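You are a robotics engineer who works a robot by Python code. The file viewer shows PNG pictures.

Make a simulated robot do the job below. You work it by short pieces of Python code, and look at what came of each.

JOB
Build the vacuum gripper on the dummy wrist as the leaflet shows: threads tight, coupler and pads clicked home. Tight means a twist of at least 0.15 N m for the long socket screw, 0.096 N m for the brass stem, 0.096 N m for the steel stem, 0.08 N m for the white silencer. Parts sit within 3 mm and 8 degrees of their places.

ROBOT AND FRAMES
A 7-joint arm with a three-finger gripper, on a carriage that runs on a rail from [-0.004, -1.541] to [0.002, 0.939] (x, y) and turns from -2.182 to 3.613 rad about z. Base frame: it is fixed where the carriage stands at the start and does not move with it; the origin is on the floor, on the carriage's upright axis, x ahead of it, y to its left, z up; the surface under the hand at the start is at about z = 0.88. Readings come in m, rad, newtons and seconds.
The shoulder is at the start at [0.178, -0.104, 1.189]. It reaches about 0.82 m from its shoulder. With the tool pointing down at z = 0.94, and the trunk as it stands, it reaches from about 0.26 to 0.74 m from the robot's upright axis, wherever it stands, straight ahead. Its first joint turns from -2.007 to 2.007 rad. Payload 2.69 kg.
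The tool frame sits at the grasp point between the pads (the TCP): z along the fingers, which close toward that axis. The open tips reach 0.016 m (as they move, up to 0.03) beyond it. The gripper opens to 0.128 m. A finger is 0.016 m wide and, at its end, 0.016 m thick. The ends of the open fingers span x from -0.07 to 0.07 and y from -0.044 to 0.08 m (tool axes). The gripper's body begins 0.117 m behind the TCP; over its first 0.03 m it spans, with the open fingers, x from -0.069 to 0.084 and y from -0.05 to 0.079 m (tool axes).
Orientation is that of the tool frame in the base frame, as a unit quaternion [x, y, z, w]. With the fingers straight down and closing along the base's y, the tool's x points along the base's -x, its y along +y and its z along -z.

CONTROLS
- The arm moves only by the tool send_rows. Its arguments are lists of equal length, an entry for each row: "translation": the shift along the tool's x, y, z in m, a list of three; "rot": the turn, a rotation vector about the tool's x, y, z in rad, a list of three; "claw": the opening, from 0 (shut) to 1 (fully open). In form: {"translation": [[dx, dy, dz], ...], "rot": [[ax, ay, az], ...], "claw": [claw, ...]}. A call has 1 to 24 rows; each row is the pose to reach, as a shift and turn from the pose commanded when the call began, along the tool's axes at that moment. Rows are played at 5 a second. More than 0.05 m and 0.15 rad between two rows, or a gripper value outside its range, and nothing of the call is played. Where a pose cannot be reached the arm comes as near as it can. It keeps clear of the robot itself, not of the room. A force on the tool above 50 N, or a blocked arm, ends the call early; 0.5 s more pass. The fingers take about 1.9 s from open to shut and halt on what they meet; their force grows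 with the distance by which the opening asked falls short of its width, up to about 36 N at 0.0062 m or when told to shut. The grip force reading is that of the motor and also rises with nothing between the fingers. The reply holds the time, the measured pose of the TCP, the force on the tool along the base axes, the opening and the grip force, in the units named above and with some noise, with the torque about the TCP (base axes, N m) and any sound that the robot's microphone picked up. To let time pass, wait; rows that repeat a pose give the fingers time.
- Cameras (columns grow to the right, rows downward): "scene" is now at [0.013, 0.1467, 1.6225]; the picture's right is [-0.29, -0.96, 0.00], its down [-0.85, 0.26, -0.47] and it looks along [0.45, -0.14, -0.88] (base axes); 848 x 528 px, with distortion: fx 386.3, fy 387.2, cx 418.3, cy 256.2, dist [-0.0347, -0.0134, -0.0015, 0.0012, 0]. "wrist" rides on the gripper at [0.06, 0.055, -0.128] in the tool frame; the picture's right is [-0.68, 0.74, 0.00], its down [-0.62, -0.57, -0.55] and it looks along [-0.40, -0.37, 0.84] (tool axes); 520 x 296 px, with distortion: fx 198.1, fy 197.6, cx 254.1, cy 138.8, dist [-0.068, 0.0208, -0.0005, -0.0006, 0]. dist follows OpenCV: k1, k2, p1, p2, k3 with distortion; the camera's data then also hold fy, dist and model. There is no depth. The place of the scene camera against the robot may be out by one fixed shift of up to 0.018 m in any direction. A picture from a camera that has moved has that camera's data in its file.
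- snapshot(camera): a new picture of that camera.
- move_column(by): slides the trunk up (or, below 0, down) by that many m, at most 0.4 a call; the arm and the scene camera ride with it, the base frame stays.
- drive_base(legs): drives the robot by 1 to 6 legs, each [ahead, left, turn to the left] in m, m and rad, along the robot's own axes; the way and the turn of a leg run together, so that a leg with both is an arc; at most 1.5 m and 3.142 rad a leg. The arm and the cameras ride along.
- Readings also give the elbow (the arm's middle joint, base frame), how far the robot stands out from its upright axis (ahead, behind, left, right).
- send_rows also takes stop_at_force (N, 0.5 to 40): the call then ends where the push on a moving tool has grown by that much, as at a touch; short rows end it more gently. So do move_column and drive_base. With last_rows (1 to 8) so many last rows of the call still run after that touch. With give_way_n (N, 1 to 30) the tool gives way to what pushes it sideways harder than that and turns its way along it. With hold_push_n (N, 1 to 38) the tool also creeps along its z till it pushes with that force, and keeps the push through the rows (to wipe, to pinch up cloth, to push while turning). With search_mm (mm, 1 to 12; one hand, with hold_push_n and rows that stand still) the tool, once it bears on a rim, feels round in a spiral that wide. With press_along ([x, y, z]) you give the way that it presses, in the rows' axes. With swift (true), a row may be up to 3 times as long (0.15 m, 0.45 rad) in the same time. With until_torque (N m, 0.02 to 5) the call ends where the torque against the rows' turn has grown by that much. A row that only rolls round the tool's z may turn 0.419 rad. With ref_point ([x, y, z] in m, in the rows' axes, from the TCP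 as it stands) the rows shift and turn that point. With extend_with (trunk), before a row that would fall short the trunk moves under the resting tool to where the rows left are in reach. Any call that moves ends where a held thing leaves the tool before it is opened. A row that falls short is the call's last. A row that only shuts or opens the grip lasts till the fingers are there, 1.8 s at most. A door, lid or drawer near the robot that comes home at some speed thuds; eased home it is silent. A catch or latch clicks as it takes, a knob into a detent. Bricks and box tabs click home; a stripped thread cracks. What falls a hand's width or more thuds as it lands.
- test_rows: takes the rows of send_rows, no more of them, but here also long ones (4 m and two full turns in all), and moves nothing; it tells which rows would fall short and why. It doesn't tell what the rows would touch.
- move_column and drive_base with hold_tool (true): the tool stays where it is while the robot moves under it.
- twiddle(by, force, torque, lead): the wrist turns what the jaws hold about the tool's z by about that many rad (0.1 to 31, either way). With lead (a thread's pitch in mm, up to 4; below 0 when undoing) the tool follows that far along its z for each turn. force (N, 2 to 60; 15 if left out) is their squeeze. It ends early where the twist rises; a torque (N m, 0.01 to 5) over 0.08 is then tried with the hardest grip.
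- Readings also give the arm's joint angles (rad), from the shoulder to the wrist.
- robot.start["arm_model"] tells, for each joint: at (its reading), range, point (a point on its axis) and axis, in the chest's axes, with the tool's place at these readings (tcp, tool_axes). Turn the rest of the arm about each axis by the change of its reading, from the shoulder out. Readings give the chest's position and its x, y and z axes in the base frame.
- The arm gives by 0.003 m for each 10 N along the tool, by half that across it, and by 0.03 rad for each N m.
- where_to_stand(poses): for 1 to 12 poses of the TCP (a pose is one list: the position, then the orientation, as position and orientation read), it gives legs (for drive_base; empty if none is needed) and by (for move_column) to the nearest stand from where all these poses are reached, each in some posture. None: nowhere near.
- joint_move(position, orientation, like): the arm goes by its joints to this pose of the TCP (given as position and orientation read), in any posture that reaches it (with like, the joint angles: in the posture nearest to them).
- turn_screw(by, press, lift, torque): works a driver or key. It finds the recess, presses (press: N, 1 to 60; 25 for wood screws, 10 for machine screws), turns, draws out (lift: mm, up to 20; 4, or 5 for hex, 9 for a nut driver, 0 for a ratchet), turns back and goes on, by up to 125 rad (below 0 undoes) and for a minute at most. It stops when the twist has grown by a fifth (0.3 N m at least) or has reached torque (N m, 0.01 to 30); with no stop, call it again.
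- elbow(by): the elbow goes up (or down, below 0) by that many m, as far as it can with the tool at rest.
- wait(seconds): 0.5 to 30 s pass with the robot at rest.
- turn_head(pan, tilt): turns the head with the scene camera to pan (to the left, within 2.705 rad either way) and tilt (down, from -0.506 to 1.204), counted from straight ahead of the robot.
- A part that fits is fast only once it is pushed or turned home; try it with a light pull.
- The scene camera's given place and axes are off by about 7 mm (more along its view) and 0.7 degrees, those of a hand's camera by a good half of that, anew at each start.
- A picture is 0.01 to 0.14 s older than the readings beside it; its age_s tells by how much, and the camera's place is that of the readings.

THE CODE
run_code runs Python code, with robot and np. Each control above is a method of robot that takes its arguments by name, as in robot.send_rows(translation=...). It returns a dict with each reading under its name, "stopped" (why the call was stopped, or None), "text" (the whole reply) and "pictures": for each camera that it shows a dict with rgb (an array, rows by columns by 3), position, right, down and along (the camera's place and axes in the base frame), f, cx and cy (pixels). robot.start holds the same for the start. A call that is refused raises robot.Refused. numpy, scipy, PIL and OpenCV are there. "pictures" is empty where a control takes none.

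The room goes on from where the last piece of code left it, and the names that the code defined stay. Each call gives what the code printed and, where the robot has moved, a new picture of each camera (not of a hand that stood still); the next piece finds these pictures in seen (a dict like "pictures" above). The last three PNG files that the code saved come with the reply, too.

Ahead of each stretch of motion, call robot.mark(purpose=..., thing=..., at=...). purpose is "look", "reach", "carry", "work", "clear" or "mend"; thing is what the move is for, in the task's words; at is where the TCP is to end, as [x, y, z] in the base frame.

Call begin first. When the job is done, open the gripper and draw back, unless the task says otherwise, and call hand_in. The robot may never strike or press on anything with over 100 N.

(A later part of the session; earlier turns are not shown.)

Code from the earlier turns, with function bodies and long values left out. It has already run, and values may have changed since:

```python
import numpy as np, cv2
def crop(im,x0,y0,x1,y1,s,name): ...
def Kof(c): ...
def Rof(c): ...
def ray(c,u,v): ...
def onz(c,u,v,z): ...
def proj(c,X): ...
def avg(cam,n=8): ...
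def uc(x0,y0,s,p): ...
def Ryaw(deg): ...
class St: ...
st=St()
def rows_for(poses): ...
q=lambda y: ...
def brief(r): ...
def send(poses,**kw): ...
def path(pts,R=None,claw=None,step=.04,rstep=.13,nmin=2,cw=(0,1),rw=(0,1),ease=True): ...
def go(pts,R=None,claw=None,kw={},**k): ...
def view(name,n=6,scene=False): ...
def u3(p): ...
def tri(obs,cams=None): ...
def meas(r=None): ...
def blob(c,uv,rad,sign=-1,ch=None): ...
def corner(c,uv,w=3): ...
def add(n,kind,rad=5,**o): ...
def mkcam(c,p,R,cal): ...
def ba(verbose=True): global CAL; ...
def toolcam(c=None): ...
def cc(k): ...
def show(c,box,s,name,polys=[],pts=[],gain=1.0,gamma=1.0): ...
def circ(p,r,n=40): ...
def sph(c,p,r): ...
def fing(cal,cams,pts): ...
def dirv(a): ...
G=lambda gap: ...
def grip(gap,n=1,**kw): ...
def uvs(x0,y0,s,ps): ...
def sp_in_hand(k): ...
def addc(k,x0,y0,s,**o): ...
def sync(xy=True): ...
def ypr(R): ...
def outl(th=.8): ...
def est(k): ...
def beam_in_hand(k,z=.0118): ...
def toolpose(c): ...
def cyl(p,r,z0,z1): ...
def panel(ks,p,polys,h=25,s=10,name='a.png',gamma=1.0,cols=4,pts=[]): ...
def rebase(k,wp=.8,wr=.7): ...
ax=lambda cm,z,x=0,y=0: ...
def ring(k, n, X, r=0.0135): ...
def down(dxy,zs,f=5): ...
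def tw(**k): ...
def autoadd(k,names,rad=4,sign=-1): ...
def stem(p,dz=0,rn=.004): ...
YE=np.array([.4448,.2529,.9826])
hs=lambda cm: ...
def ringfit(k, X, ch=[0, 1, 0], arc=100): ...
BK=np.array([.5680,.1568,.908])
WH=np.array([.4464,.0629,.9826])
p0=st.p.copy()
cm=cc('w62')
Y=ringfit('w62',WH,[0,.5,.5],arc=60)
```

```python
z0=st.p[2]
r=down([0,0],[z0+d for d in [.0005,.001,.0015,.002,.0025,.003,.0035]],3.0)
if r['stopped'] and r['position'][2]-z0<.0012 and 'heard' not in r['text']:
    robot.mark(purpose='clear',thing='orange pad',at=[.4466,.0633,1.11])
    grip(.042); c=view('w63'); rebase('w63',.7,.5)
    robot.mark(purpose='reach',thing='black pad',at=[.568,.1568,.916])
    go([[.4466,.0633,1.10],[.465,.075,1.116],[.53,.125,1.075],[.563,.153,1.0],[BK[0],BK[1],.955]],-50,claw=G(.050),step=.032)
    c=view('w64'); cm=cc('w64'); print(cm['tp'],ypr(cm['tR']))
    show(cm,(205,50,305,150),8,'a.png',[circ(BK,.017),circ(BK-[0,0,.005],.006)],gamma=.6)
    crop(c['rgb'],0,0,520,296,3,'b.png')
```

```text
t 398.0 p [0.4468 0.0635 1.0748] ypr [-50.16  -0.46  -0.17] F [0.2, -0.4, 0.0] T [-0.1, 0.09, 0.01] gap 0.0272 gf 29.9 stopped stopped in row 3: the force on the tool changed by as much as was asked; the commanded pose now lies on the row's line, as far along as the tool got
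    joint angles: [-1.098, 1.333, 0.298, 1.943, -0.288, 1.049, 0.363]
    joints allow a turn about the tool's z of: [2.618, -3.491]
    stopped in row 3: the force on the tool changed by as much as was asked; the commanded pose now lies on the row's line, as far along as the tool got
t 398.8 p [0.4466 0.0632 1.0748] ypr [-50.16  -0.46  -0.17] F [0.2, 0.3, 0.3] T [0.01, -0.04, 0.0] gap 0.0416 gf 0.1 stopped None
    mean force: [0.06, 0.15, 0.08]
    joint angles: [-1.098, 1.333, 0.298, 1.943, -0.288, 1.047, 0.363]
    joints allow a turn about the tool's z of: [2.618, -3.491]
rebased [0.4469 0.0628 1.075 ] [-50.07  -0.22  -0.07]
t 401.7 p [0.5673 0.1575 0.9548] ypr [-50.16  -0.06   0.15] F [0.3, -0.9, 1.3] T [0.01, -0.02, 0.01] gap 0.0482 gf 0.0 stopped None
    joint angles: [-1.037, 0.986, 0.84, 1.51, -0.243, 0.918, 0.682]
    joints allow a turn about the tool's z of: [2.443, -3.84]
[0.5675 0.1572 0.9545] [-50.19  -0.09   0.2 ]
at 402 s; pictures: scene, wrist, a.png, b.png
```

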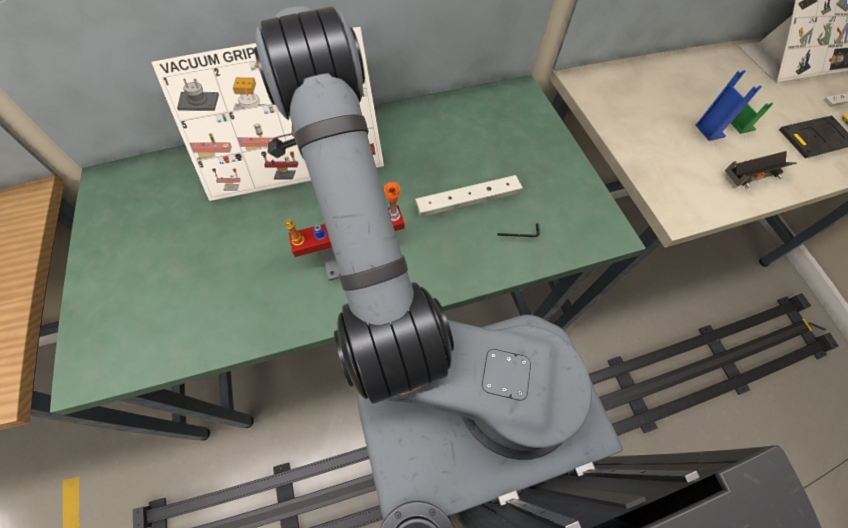

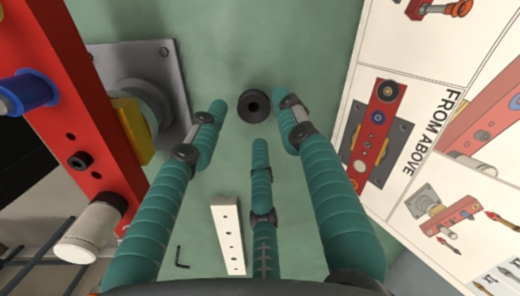

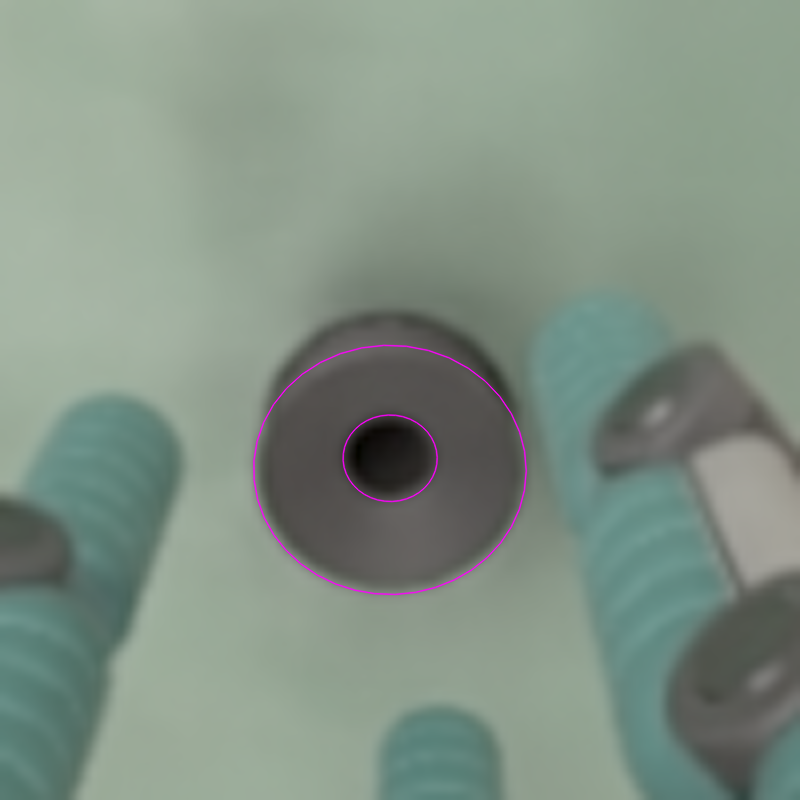

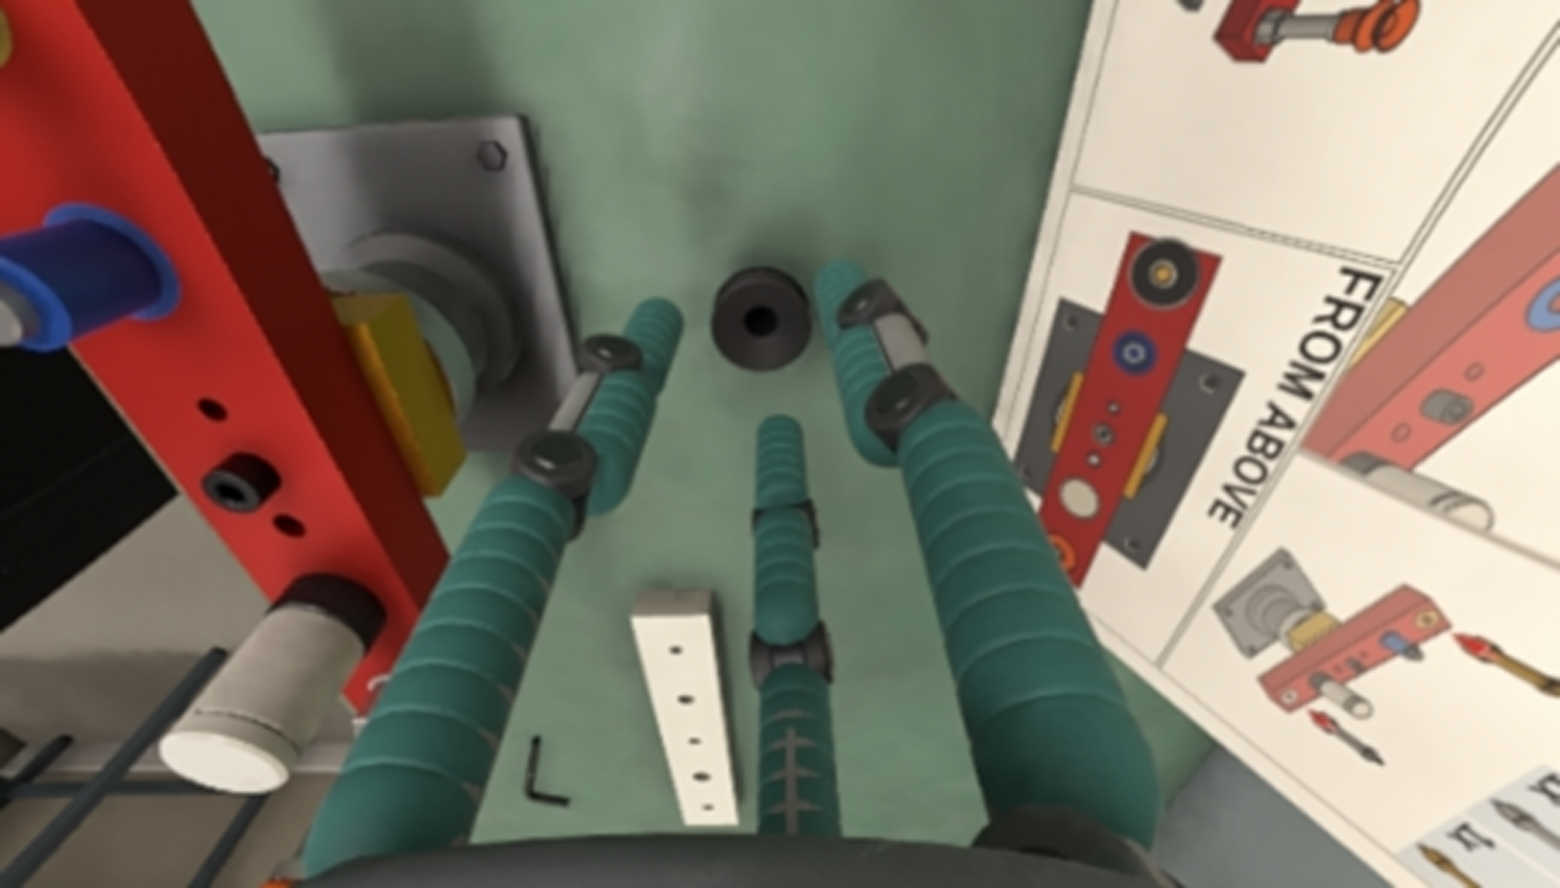

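```python
rebase('w64',.5,.7)
go([.5679,.1569,.9165],-50,step=.014)
c=view('w65'); cm=cc('w65'); print(cm['tp'],ypr(cm['tR']))
e=np.array([.5679,.1569])-ax(cm,.014)[:2]; print(e)
if np.linalg.norm(e)<.002:
    grip(.026); c=view('w66'); cm=cc('w66'); print(cm['tp'],ypr(cm['tR']))
z=cm['tp'][2]
show(toolcam(c),(205,60,305,160),8,'a.png',[circ([0,0,z-.908],.0165),circ([0,0,z-.903],.006),circ([0,0,z-.878],.009)],gamma=.6)
show(cc('w64'),(40,120,140,270),9,'b.png',cyl([.4457,.1577],.0063,.9826,.9896)+[circ([.4457,.1757,.9826],.003),circ([.4458,.1397,.9826],.004)]+cyl([.446,.1097],.013,.9826,1.0274),gamma=.6)
```

```text
rebased [0.5677 0.1571 0.9548] [-50.12  -0.05   0.12]
t 402.8 p [0.5668 0.1561 0.9169] ypr [-50.16  -0.06   0.15] F [0.1, 0.4, -0.1] T [-0.03, 0.02, -0.04] gap 0.0482 gf 0.1 stopped None
    joint angles: [-1.077, 1.035, 0.941, 1.48, -0.218, 0.836, 0.698]
    joints allow a turn about the tool's z of: [2.443, -3.84]
[0.5671 0.1564 0.9174] [-50.21  -0.01   0.16]
[0.0008 0.0005]
t 404.0 p [0.5669 0.1561 0.9171] ypr [-49.65  -0.11   0.3 ] F [-0.4, 0.8, 0.2] T [0.0, 0.0, -0.03] gap 0.0327 gf 34.4 stopped None
    mean force: [-0.02, 0.27, -0.04]
    joint angles: [-1.077, 1.033, 0.941, 1.48, -0.218, 0.834, 0.689]
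    joints allow a turn about the tool's z of: [2.443, -3.84]
[0.5673 0.1562 0.9176] [-49.7   -0.08   0.29]
at 404 s; pictures: scene, wrist, a.png, b.png
```

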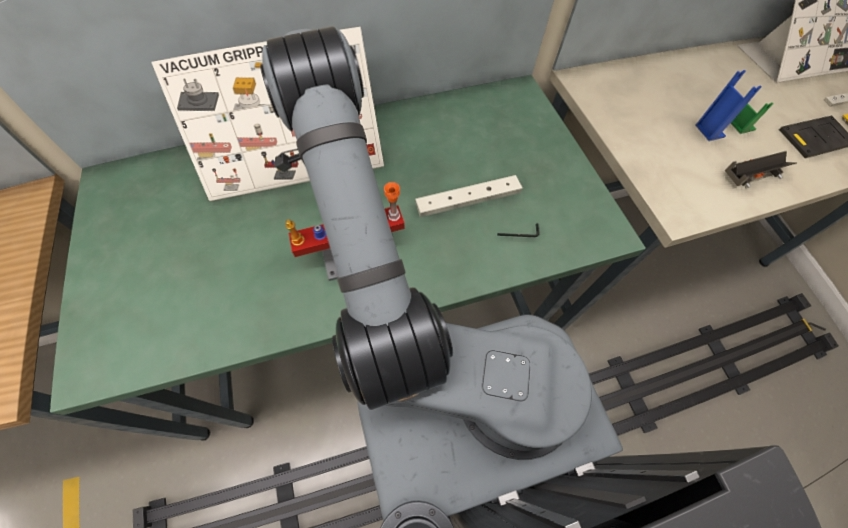

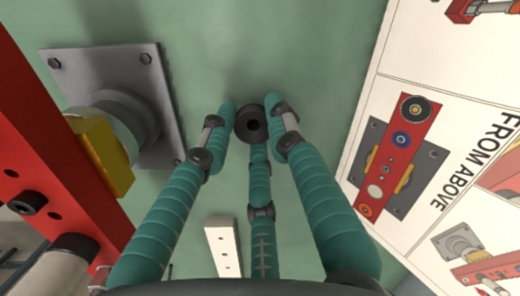

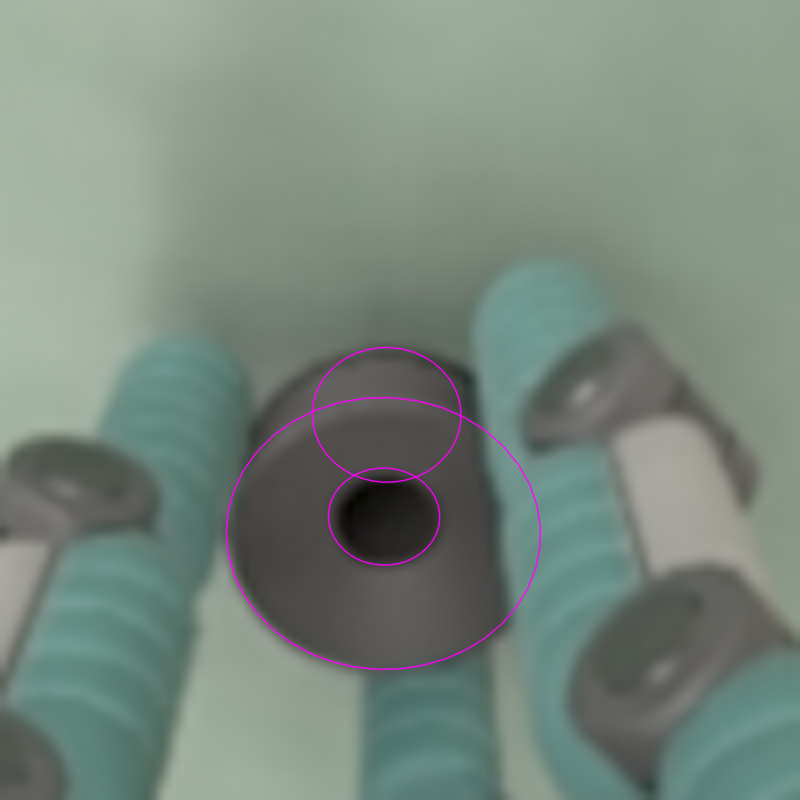

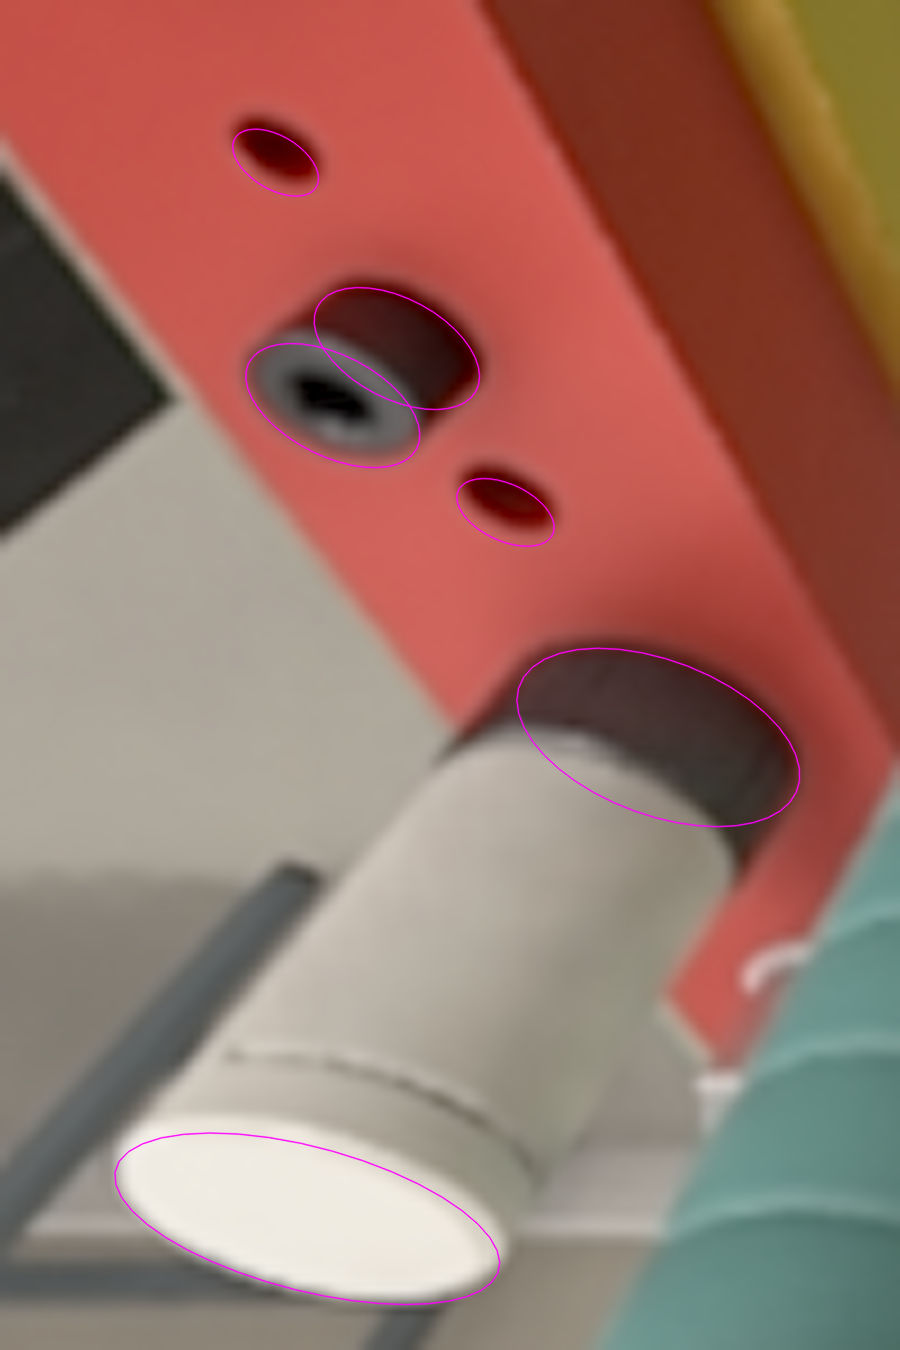

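```python
robot.mark(purpose='carry',thing='black pad',at=[.4448,.2529,1.075])
p0=st.p.copy()
r=go([p0+[0,0,.03],[.558,.168,1.02],[.51,.21,1.095],[.456,.246,1.11],[YE[0],YE[1],1.095]],-50,step=.03)
c=view('w67'); cm=cc('w67'); print(cm['tp'],ypr(cm['tR']))
Y=ringfit('w67',YE,arc=70); print(Y-ax(cm,.04))
show(cm,(205,50,305,150),10,'a.png',[circ(Y,.012)]+stem(Y,.9826-.8975,.004)+[circ(ax(cm,.039),.009)],gamma=.8)
```

```text
t 407.3 p [0.4445 0.2526 1.0983] ypr [-49.65  -0.11   0.3 ] F [-0.2, -0.7, 0.9] T [0.0, 0.01, 0.04] gap 0.0327 gf 34.6 stopped None
    joint angles: [-1.267, 0.97, 0.358, 1.745, -0.335, 1.215, 0.829]
    joints allow a turn about the tool's z of: [2.269, -4.014]
[0.4441 0.2524 1.0979] [-49.69  -0.14   0.26]
ringfit 24 [0.4438 0.2528] 0.13
[-0.0005  0.0004 -0.0753]
at 407 s; pictures: scene, wrist, a.png
```

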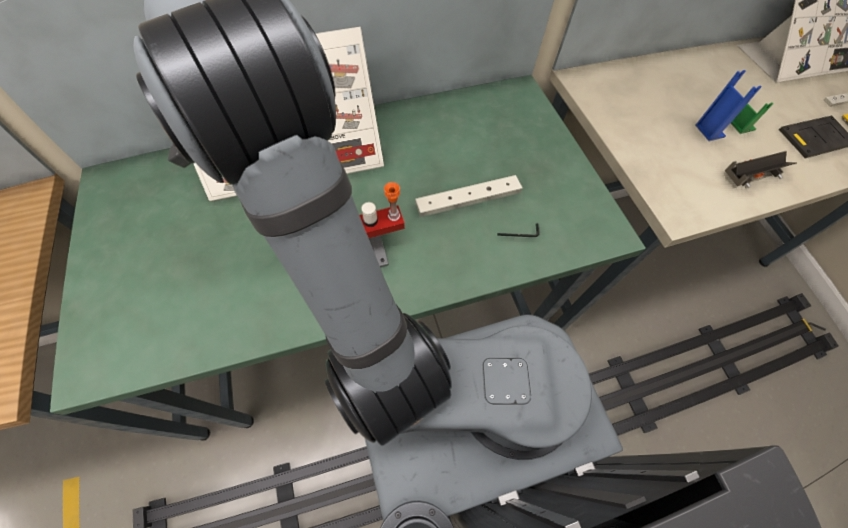

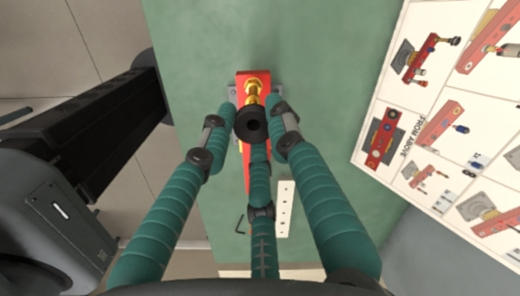

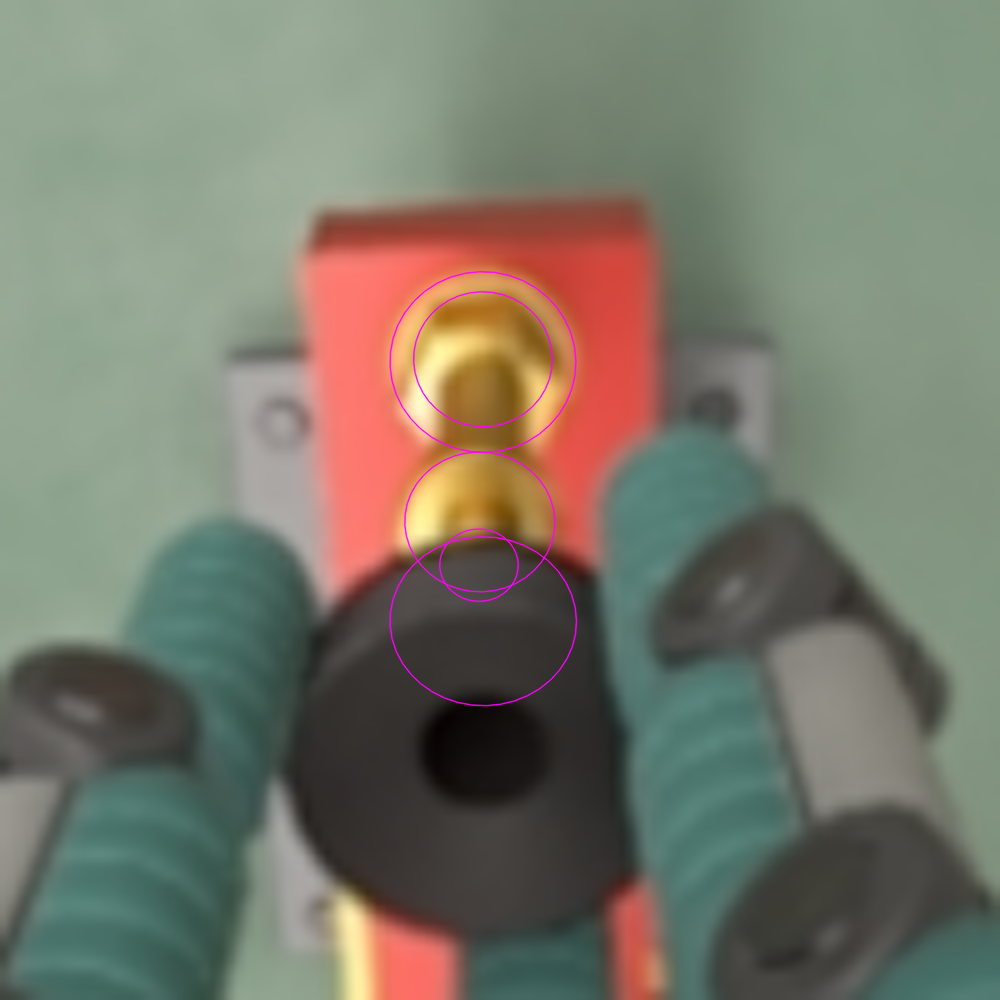

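```python
st.p[2]=1.098
r=down([-.0009,.0002],[1.095,1.092,1.090,1.089],4)
c=view('w68'); cm=cc('w68'); print(cm['tp'],ypr(cm['tR']))
Y=ringfit('w68',YE,arc=70); e=(Y-ax(cm,.04))[:2]+[-.0003,.0002]; print(e)
show(cm,(215,65,295,145),10,'b.png',[circ(Y,.012)]+stem(Y,.9826-.8975,.004)+[circ(ax(cm,.039),.009)],gamma=.8)
if not r['stopped'] and np.linalg.norm(e)<.001:
    robot.mark(purpose='work',thing='black pad',at=[.4446,.253,1.075])
    r=down(e*.6,[1.087,1.085,1.083,1.081,1.079,1.077,1.0755,1.074,1.0725,1.071],6)
    c=view('w69'); cm=cc('w69'); print(cm['tp'],ypr(cm['tR']))
    Y=ringfit('w69',YE,arc=70); print(Y-ax(cm,.04))
    show(cm,(215,65,295,145),10,'a.png',[circ(Y,.012)]+stem(Y,.9826-.8975,.004)+[circ(ax(cm,.039),.009)],gamma=.8)
```

```text
t 408.4 p [0.4428 0.253  1.0863] ypr [-49.65  -0.16   0.2 ] F [-0.4, 0.5, -0.1] T [-0.03, -0.02, 0.0] gap 0.0327 gf 34.8 stopped None
    joint angles: [-1.323, 1.04, 0.393, 1.735, -0.325, 1.187, 0.826]
    joints allow a turn about the tool's z of: [2.269, -4.014]
[0.4431 0.2533 1.0873] [-49.7   -0.08   0.2 ]
ringfit 20 [0.4437 0.2534] 0.14
[0.0002 0.0003]
t 410.5 p [0.4447 0.2535 1.0775] ypr [-49.65  -0.11   0.3 ] F [1.7, 0.9, 0.6] T [0.0, -0.04, 0.0] gap 0.0327 gf 34.7 stopped stopped in row 8: the force on the tool changed by as much as was asked; the commanded pose now lies on the row's line, as far along as the tool got
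    joint angles: [-1.33, 1.047, 0.41, 1.754, -0.311, 1.14, 0.84]
    joints allow a turn about the tool's z of: [2.269, -4.189]
    heard: snap
    stopped in row 8: the force on the tool changed by as much as was asked; the commanded pose now lies on the row's line, as far along as the tool got
[0.4443 0.2533 1.0772] [-49.65  -0.13   0.3 ]
ringfit 24 [0.4448 0.2528] 0.16
[ 0.0003 -0.0006 -0.0546]
at 410 s; pictures: scene, wrist, b.png, a.png
```

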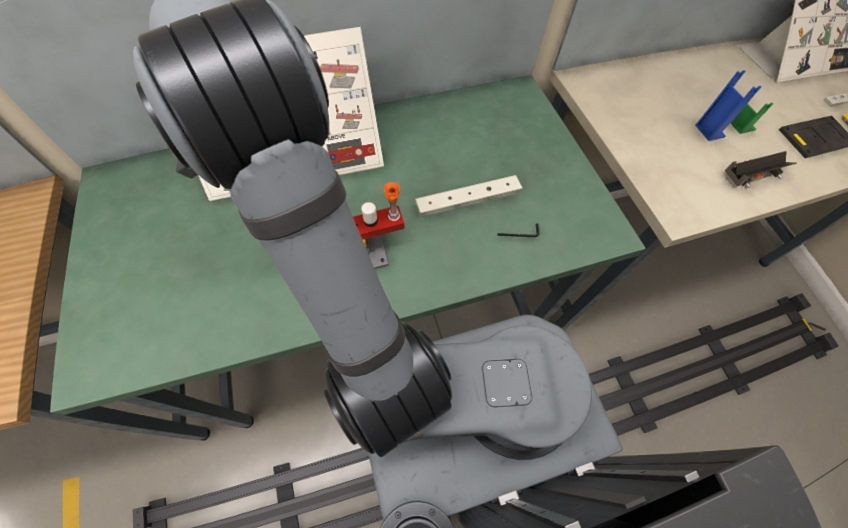

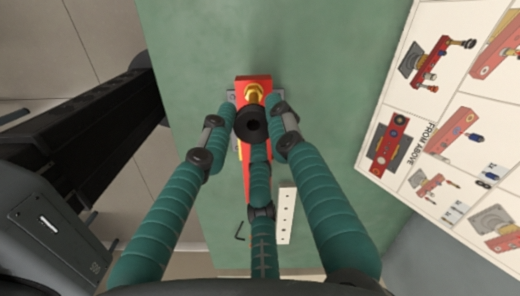

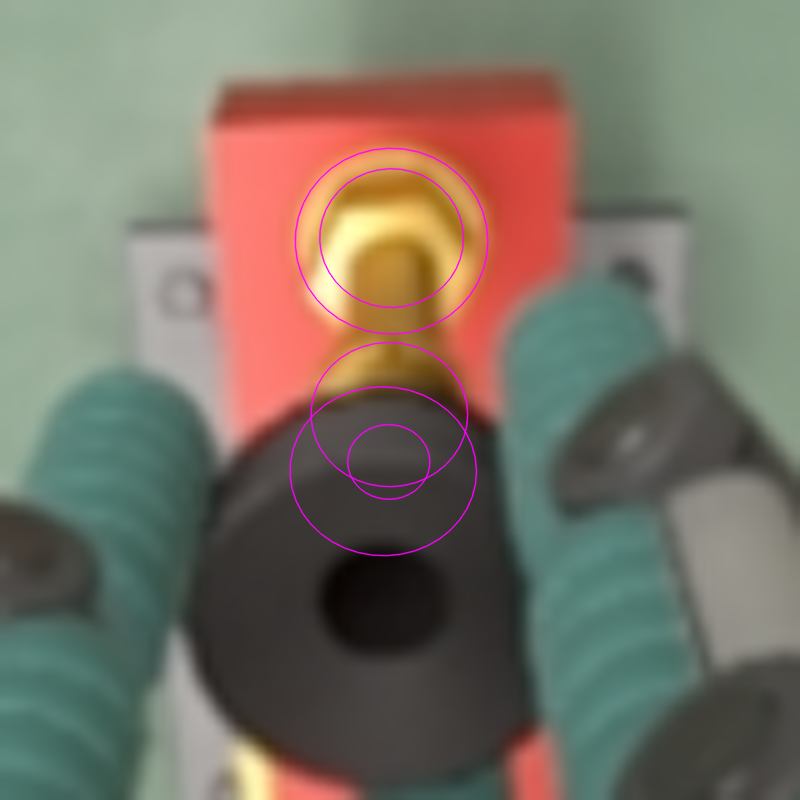

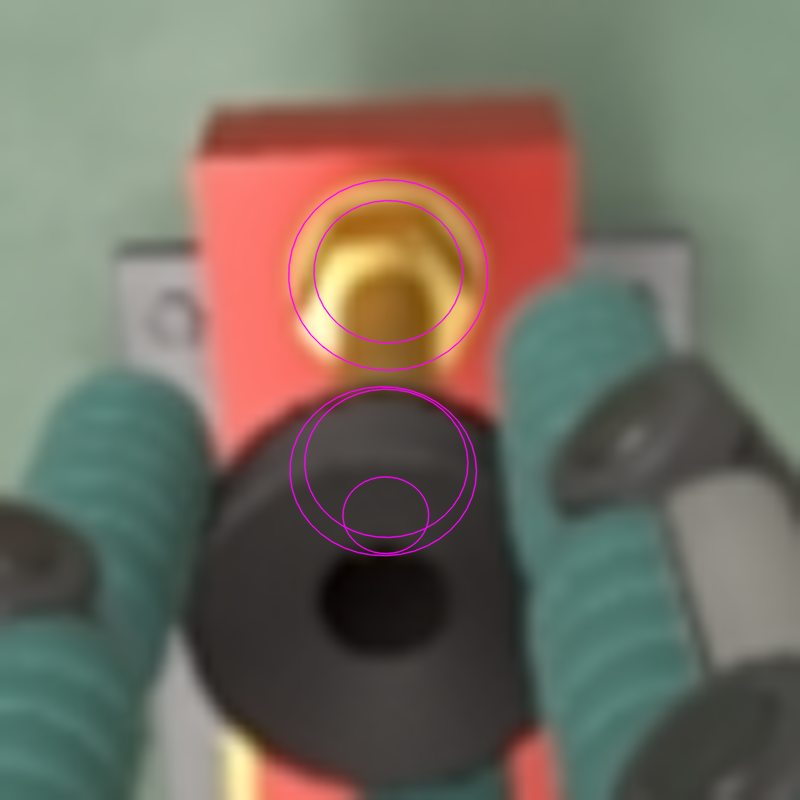

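```python
z0=st.p[2]
r=down([0,0],[z0-d for d in [.001,.002,.003,.004,.005]],9)
z0=st.p[2]
r=down([0,0],[z0+d for d in [.0005,.001,.0015,.002,.0025,.003,.0035]],3.0)
c=view('w70'); cm=cc('w70'); print(cm['tp'],ypr(cm['tR']))
```

```text
t 412.1 p [0.4447 0.2534 1.0775] ypr [-49.65  -0.11   0.3 ] F [0.8, 0.3, 0.9] T [-0.01, 0.01, 0.01] gap 0.0327 gf 34.6 stopped stopped in row 5: the force on the tool changed by as much as was asked; the commanded pose now lies on the row's line, as far along as the tool got
    joint angles: [-1.328, 1.045, 0.41, 1.754, -0.311, 1.14, 0.84]
    joints allow a turn about the tool's z of: [2.269, -4.189]
    stopped in row 5: the force on the tool changed by as much as was asked; the commanded pose now lies on the row's line, as far along as the tool got
t 413.4 p [0.4447 0.2534 1.0775] ypr [-49.65  -0.01   0.26] F [0.7, 2.8, -0.2] T [0.06, 0.03, -0.01] gap 0.0327 gf 34.9 stopped stopped in row 4: the force on the tool changed by as much as was asked; the commanded pose now lies on the row's line, as far along as the tool got
    joint angles: [-1.328, 1.045, 0.408, 1.758, -0.307, 1.138, 0.836]
    joints allow a turn about the tool's z of: [2.269, -4.189]
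    stopped in row 4: the force on the tool changed by as much as was asked; the commanded pose now lies on the row's line, as far along as the tool got
[0.4443 0.2533 1.0772] [-49.63  -0.04   0.28]
at 413 s; pictures: scene, wrist
```

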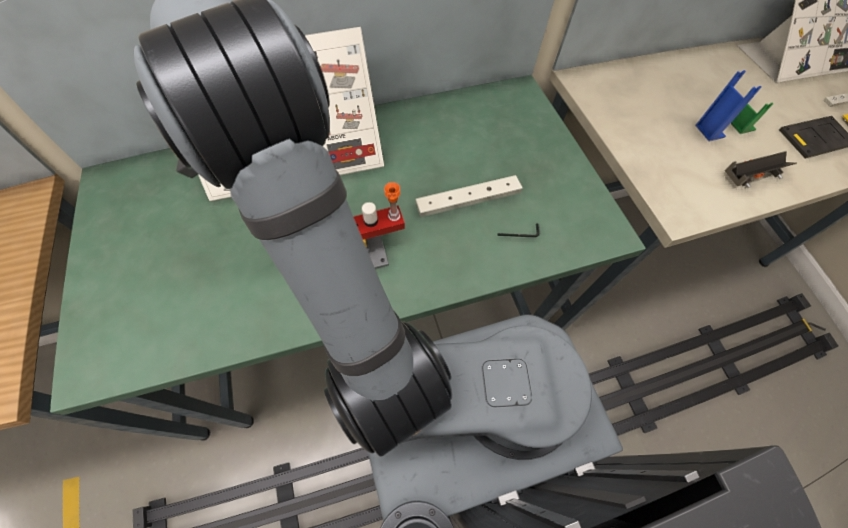

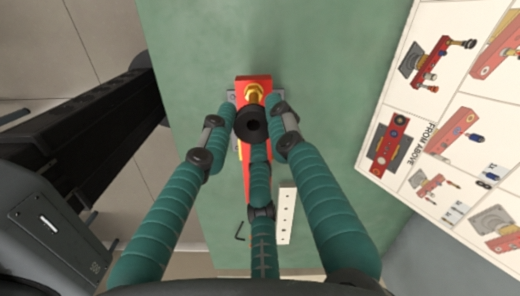

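```python
robot.mark(purpose='clear',thing='black pad',at=[.50,.32,1.16])
grip(.048); st.p=(st.p+meas()[0])/2
ps=path([[.4447,.2535,1.105],[.46,.272,1.135],[.50,.32,1.16]],-50,claw=1.0,cw=(.15,1),step=.02)
print(robot.test_rows(**rows_for(ps))['text']); send(ps)
c=view('w71',scene=True); cm=cc('w71')
crop(c['rgb'],0,0,520,296,3,'a.png')
show(cm,(150,80,300,260),6,'b.png',[circ([.4448,.2529,1.0677],.0165),circ([.4464,.0629,1.066],.014),circ([.446,.1097,1.0274],.013)])
show(cc('w55'),(400,0,520,70),10,'c.png',[circ(YE,.012)],gamma=.9)
```

```text
t 414.1 p [0.4434 0.2524 1.0776] ypr [-49.65  -0.01   0.26] F [0.8, 0.0, -0.8] T [0.0, 0.02, -0.02] gap 0.0481 gf 0.1 stopped None
    mean force: [0.43, 0.81, 0.19]
    joint angles: [-1.326, 1.047, 0.408, 1.759, -0.307, 1.138, 0.836]
    joints allow a turn about the tool's z of: [2.269, -4.189]
every row is in reach
t 416.4 p [0.4975 0.3203 1.1587] ypr [-49.69  -0.1   -0.21] F [0.4, 0.8, -0.6] T [0.02, 0.0, -0.02] gap 0.1277 gf 0.1 stopped None
    joint angles: [-1.107, 0.649, 0.527, 1.199, -0.522, 1.702, 0.805]
    joints allow a turn about the tool's z of: [2.793, -4.014]
at 416 s; pictures: scene, wrist, a.png, b.png, c.png
```

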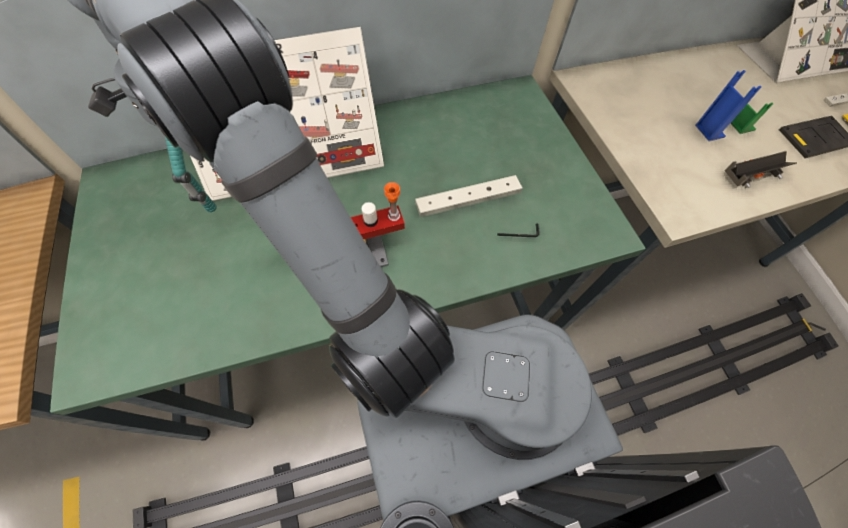

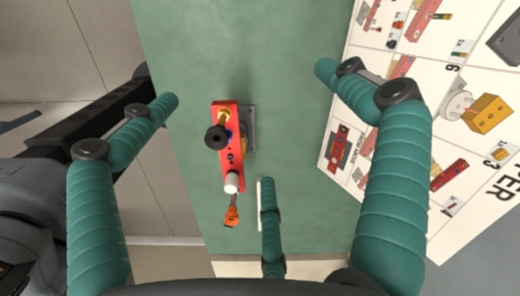

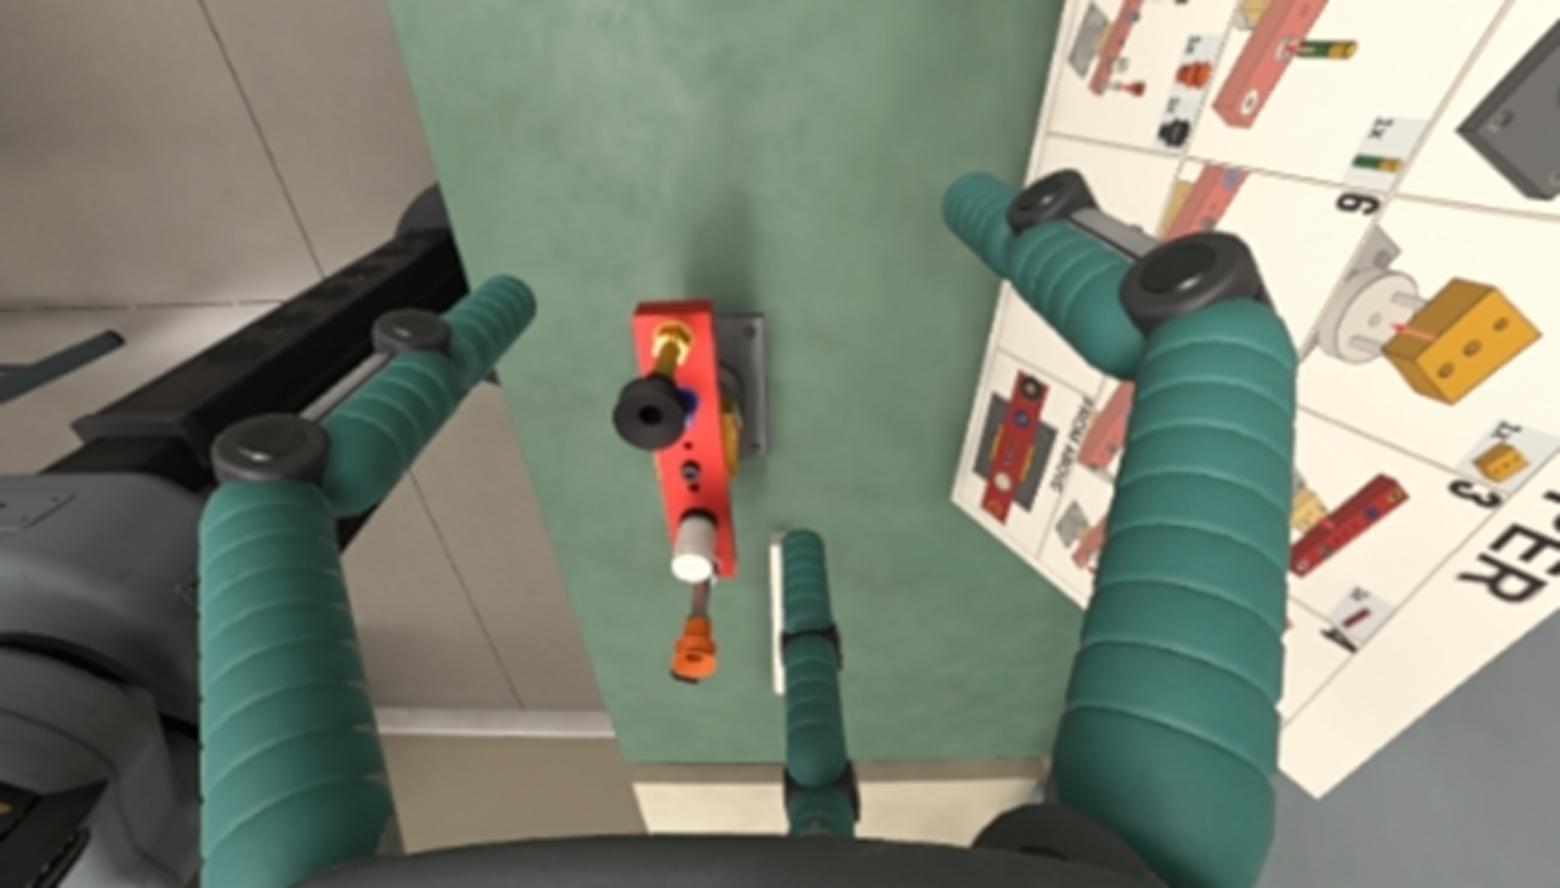

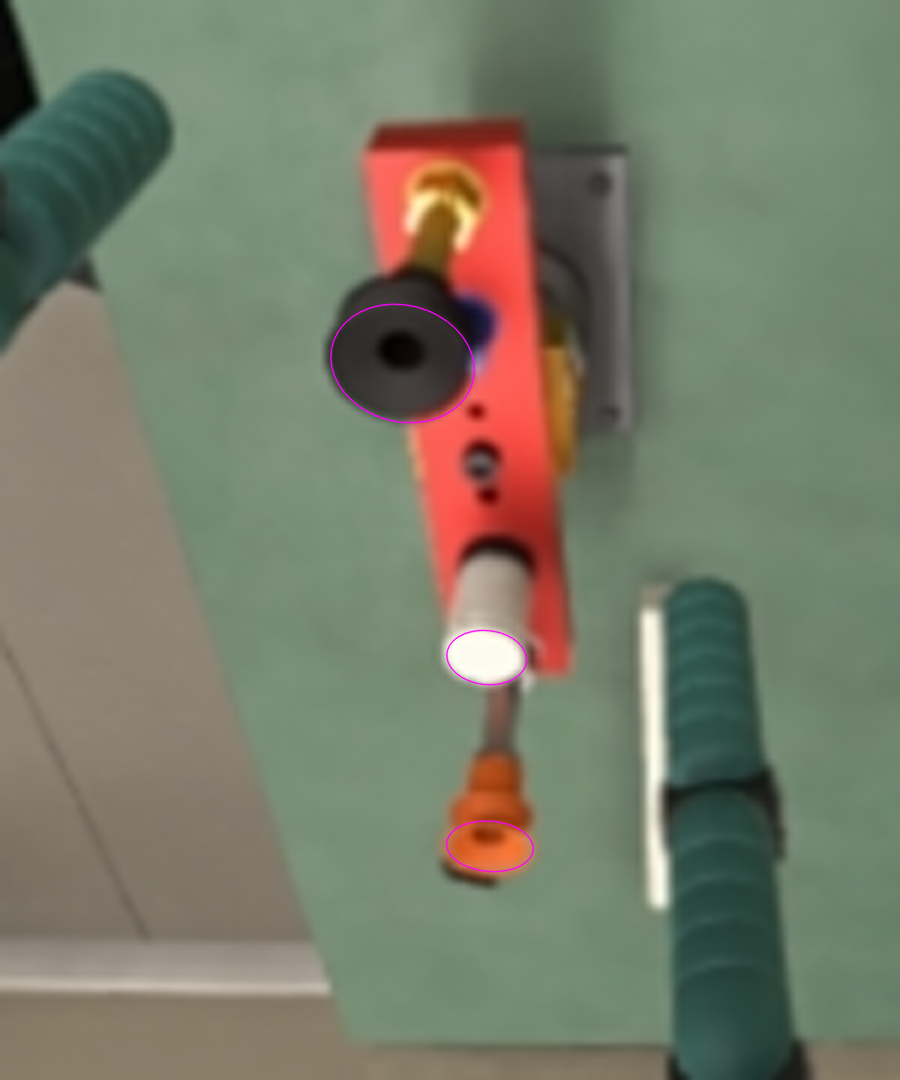

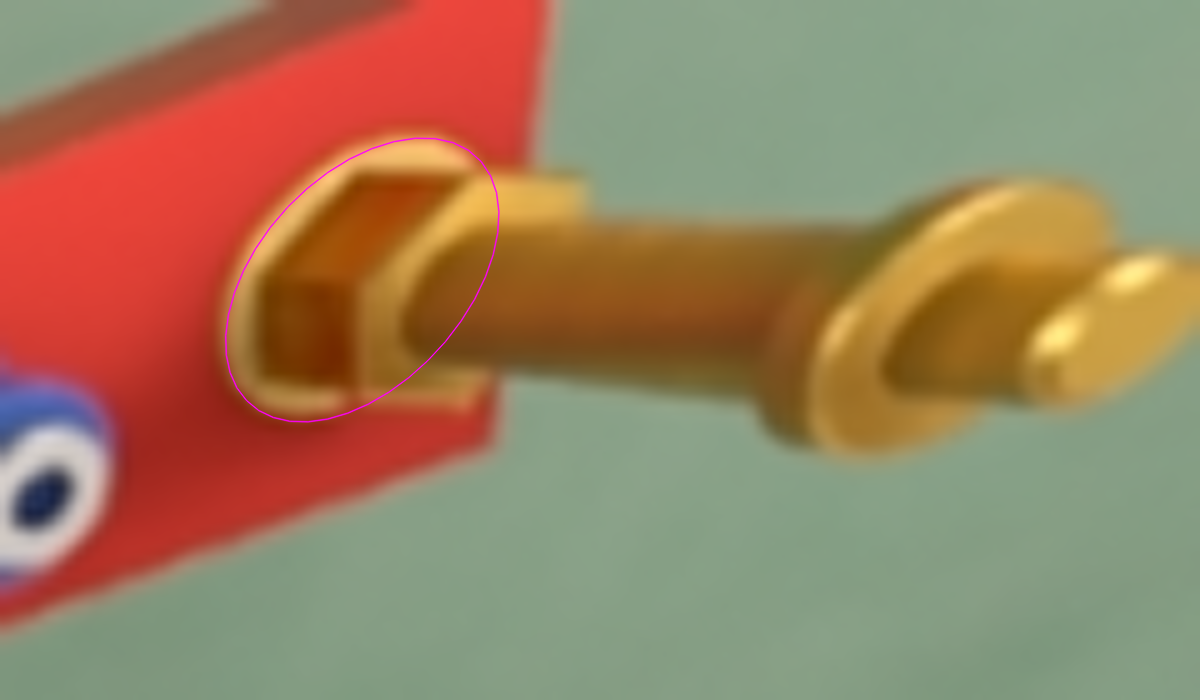

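Request:
hand_in()

```text
Handed in.
```

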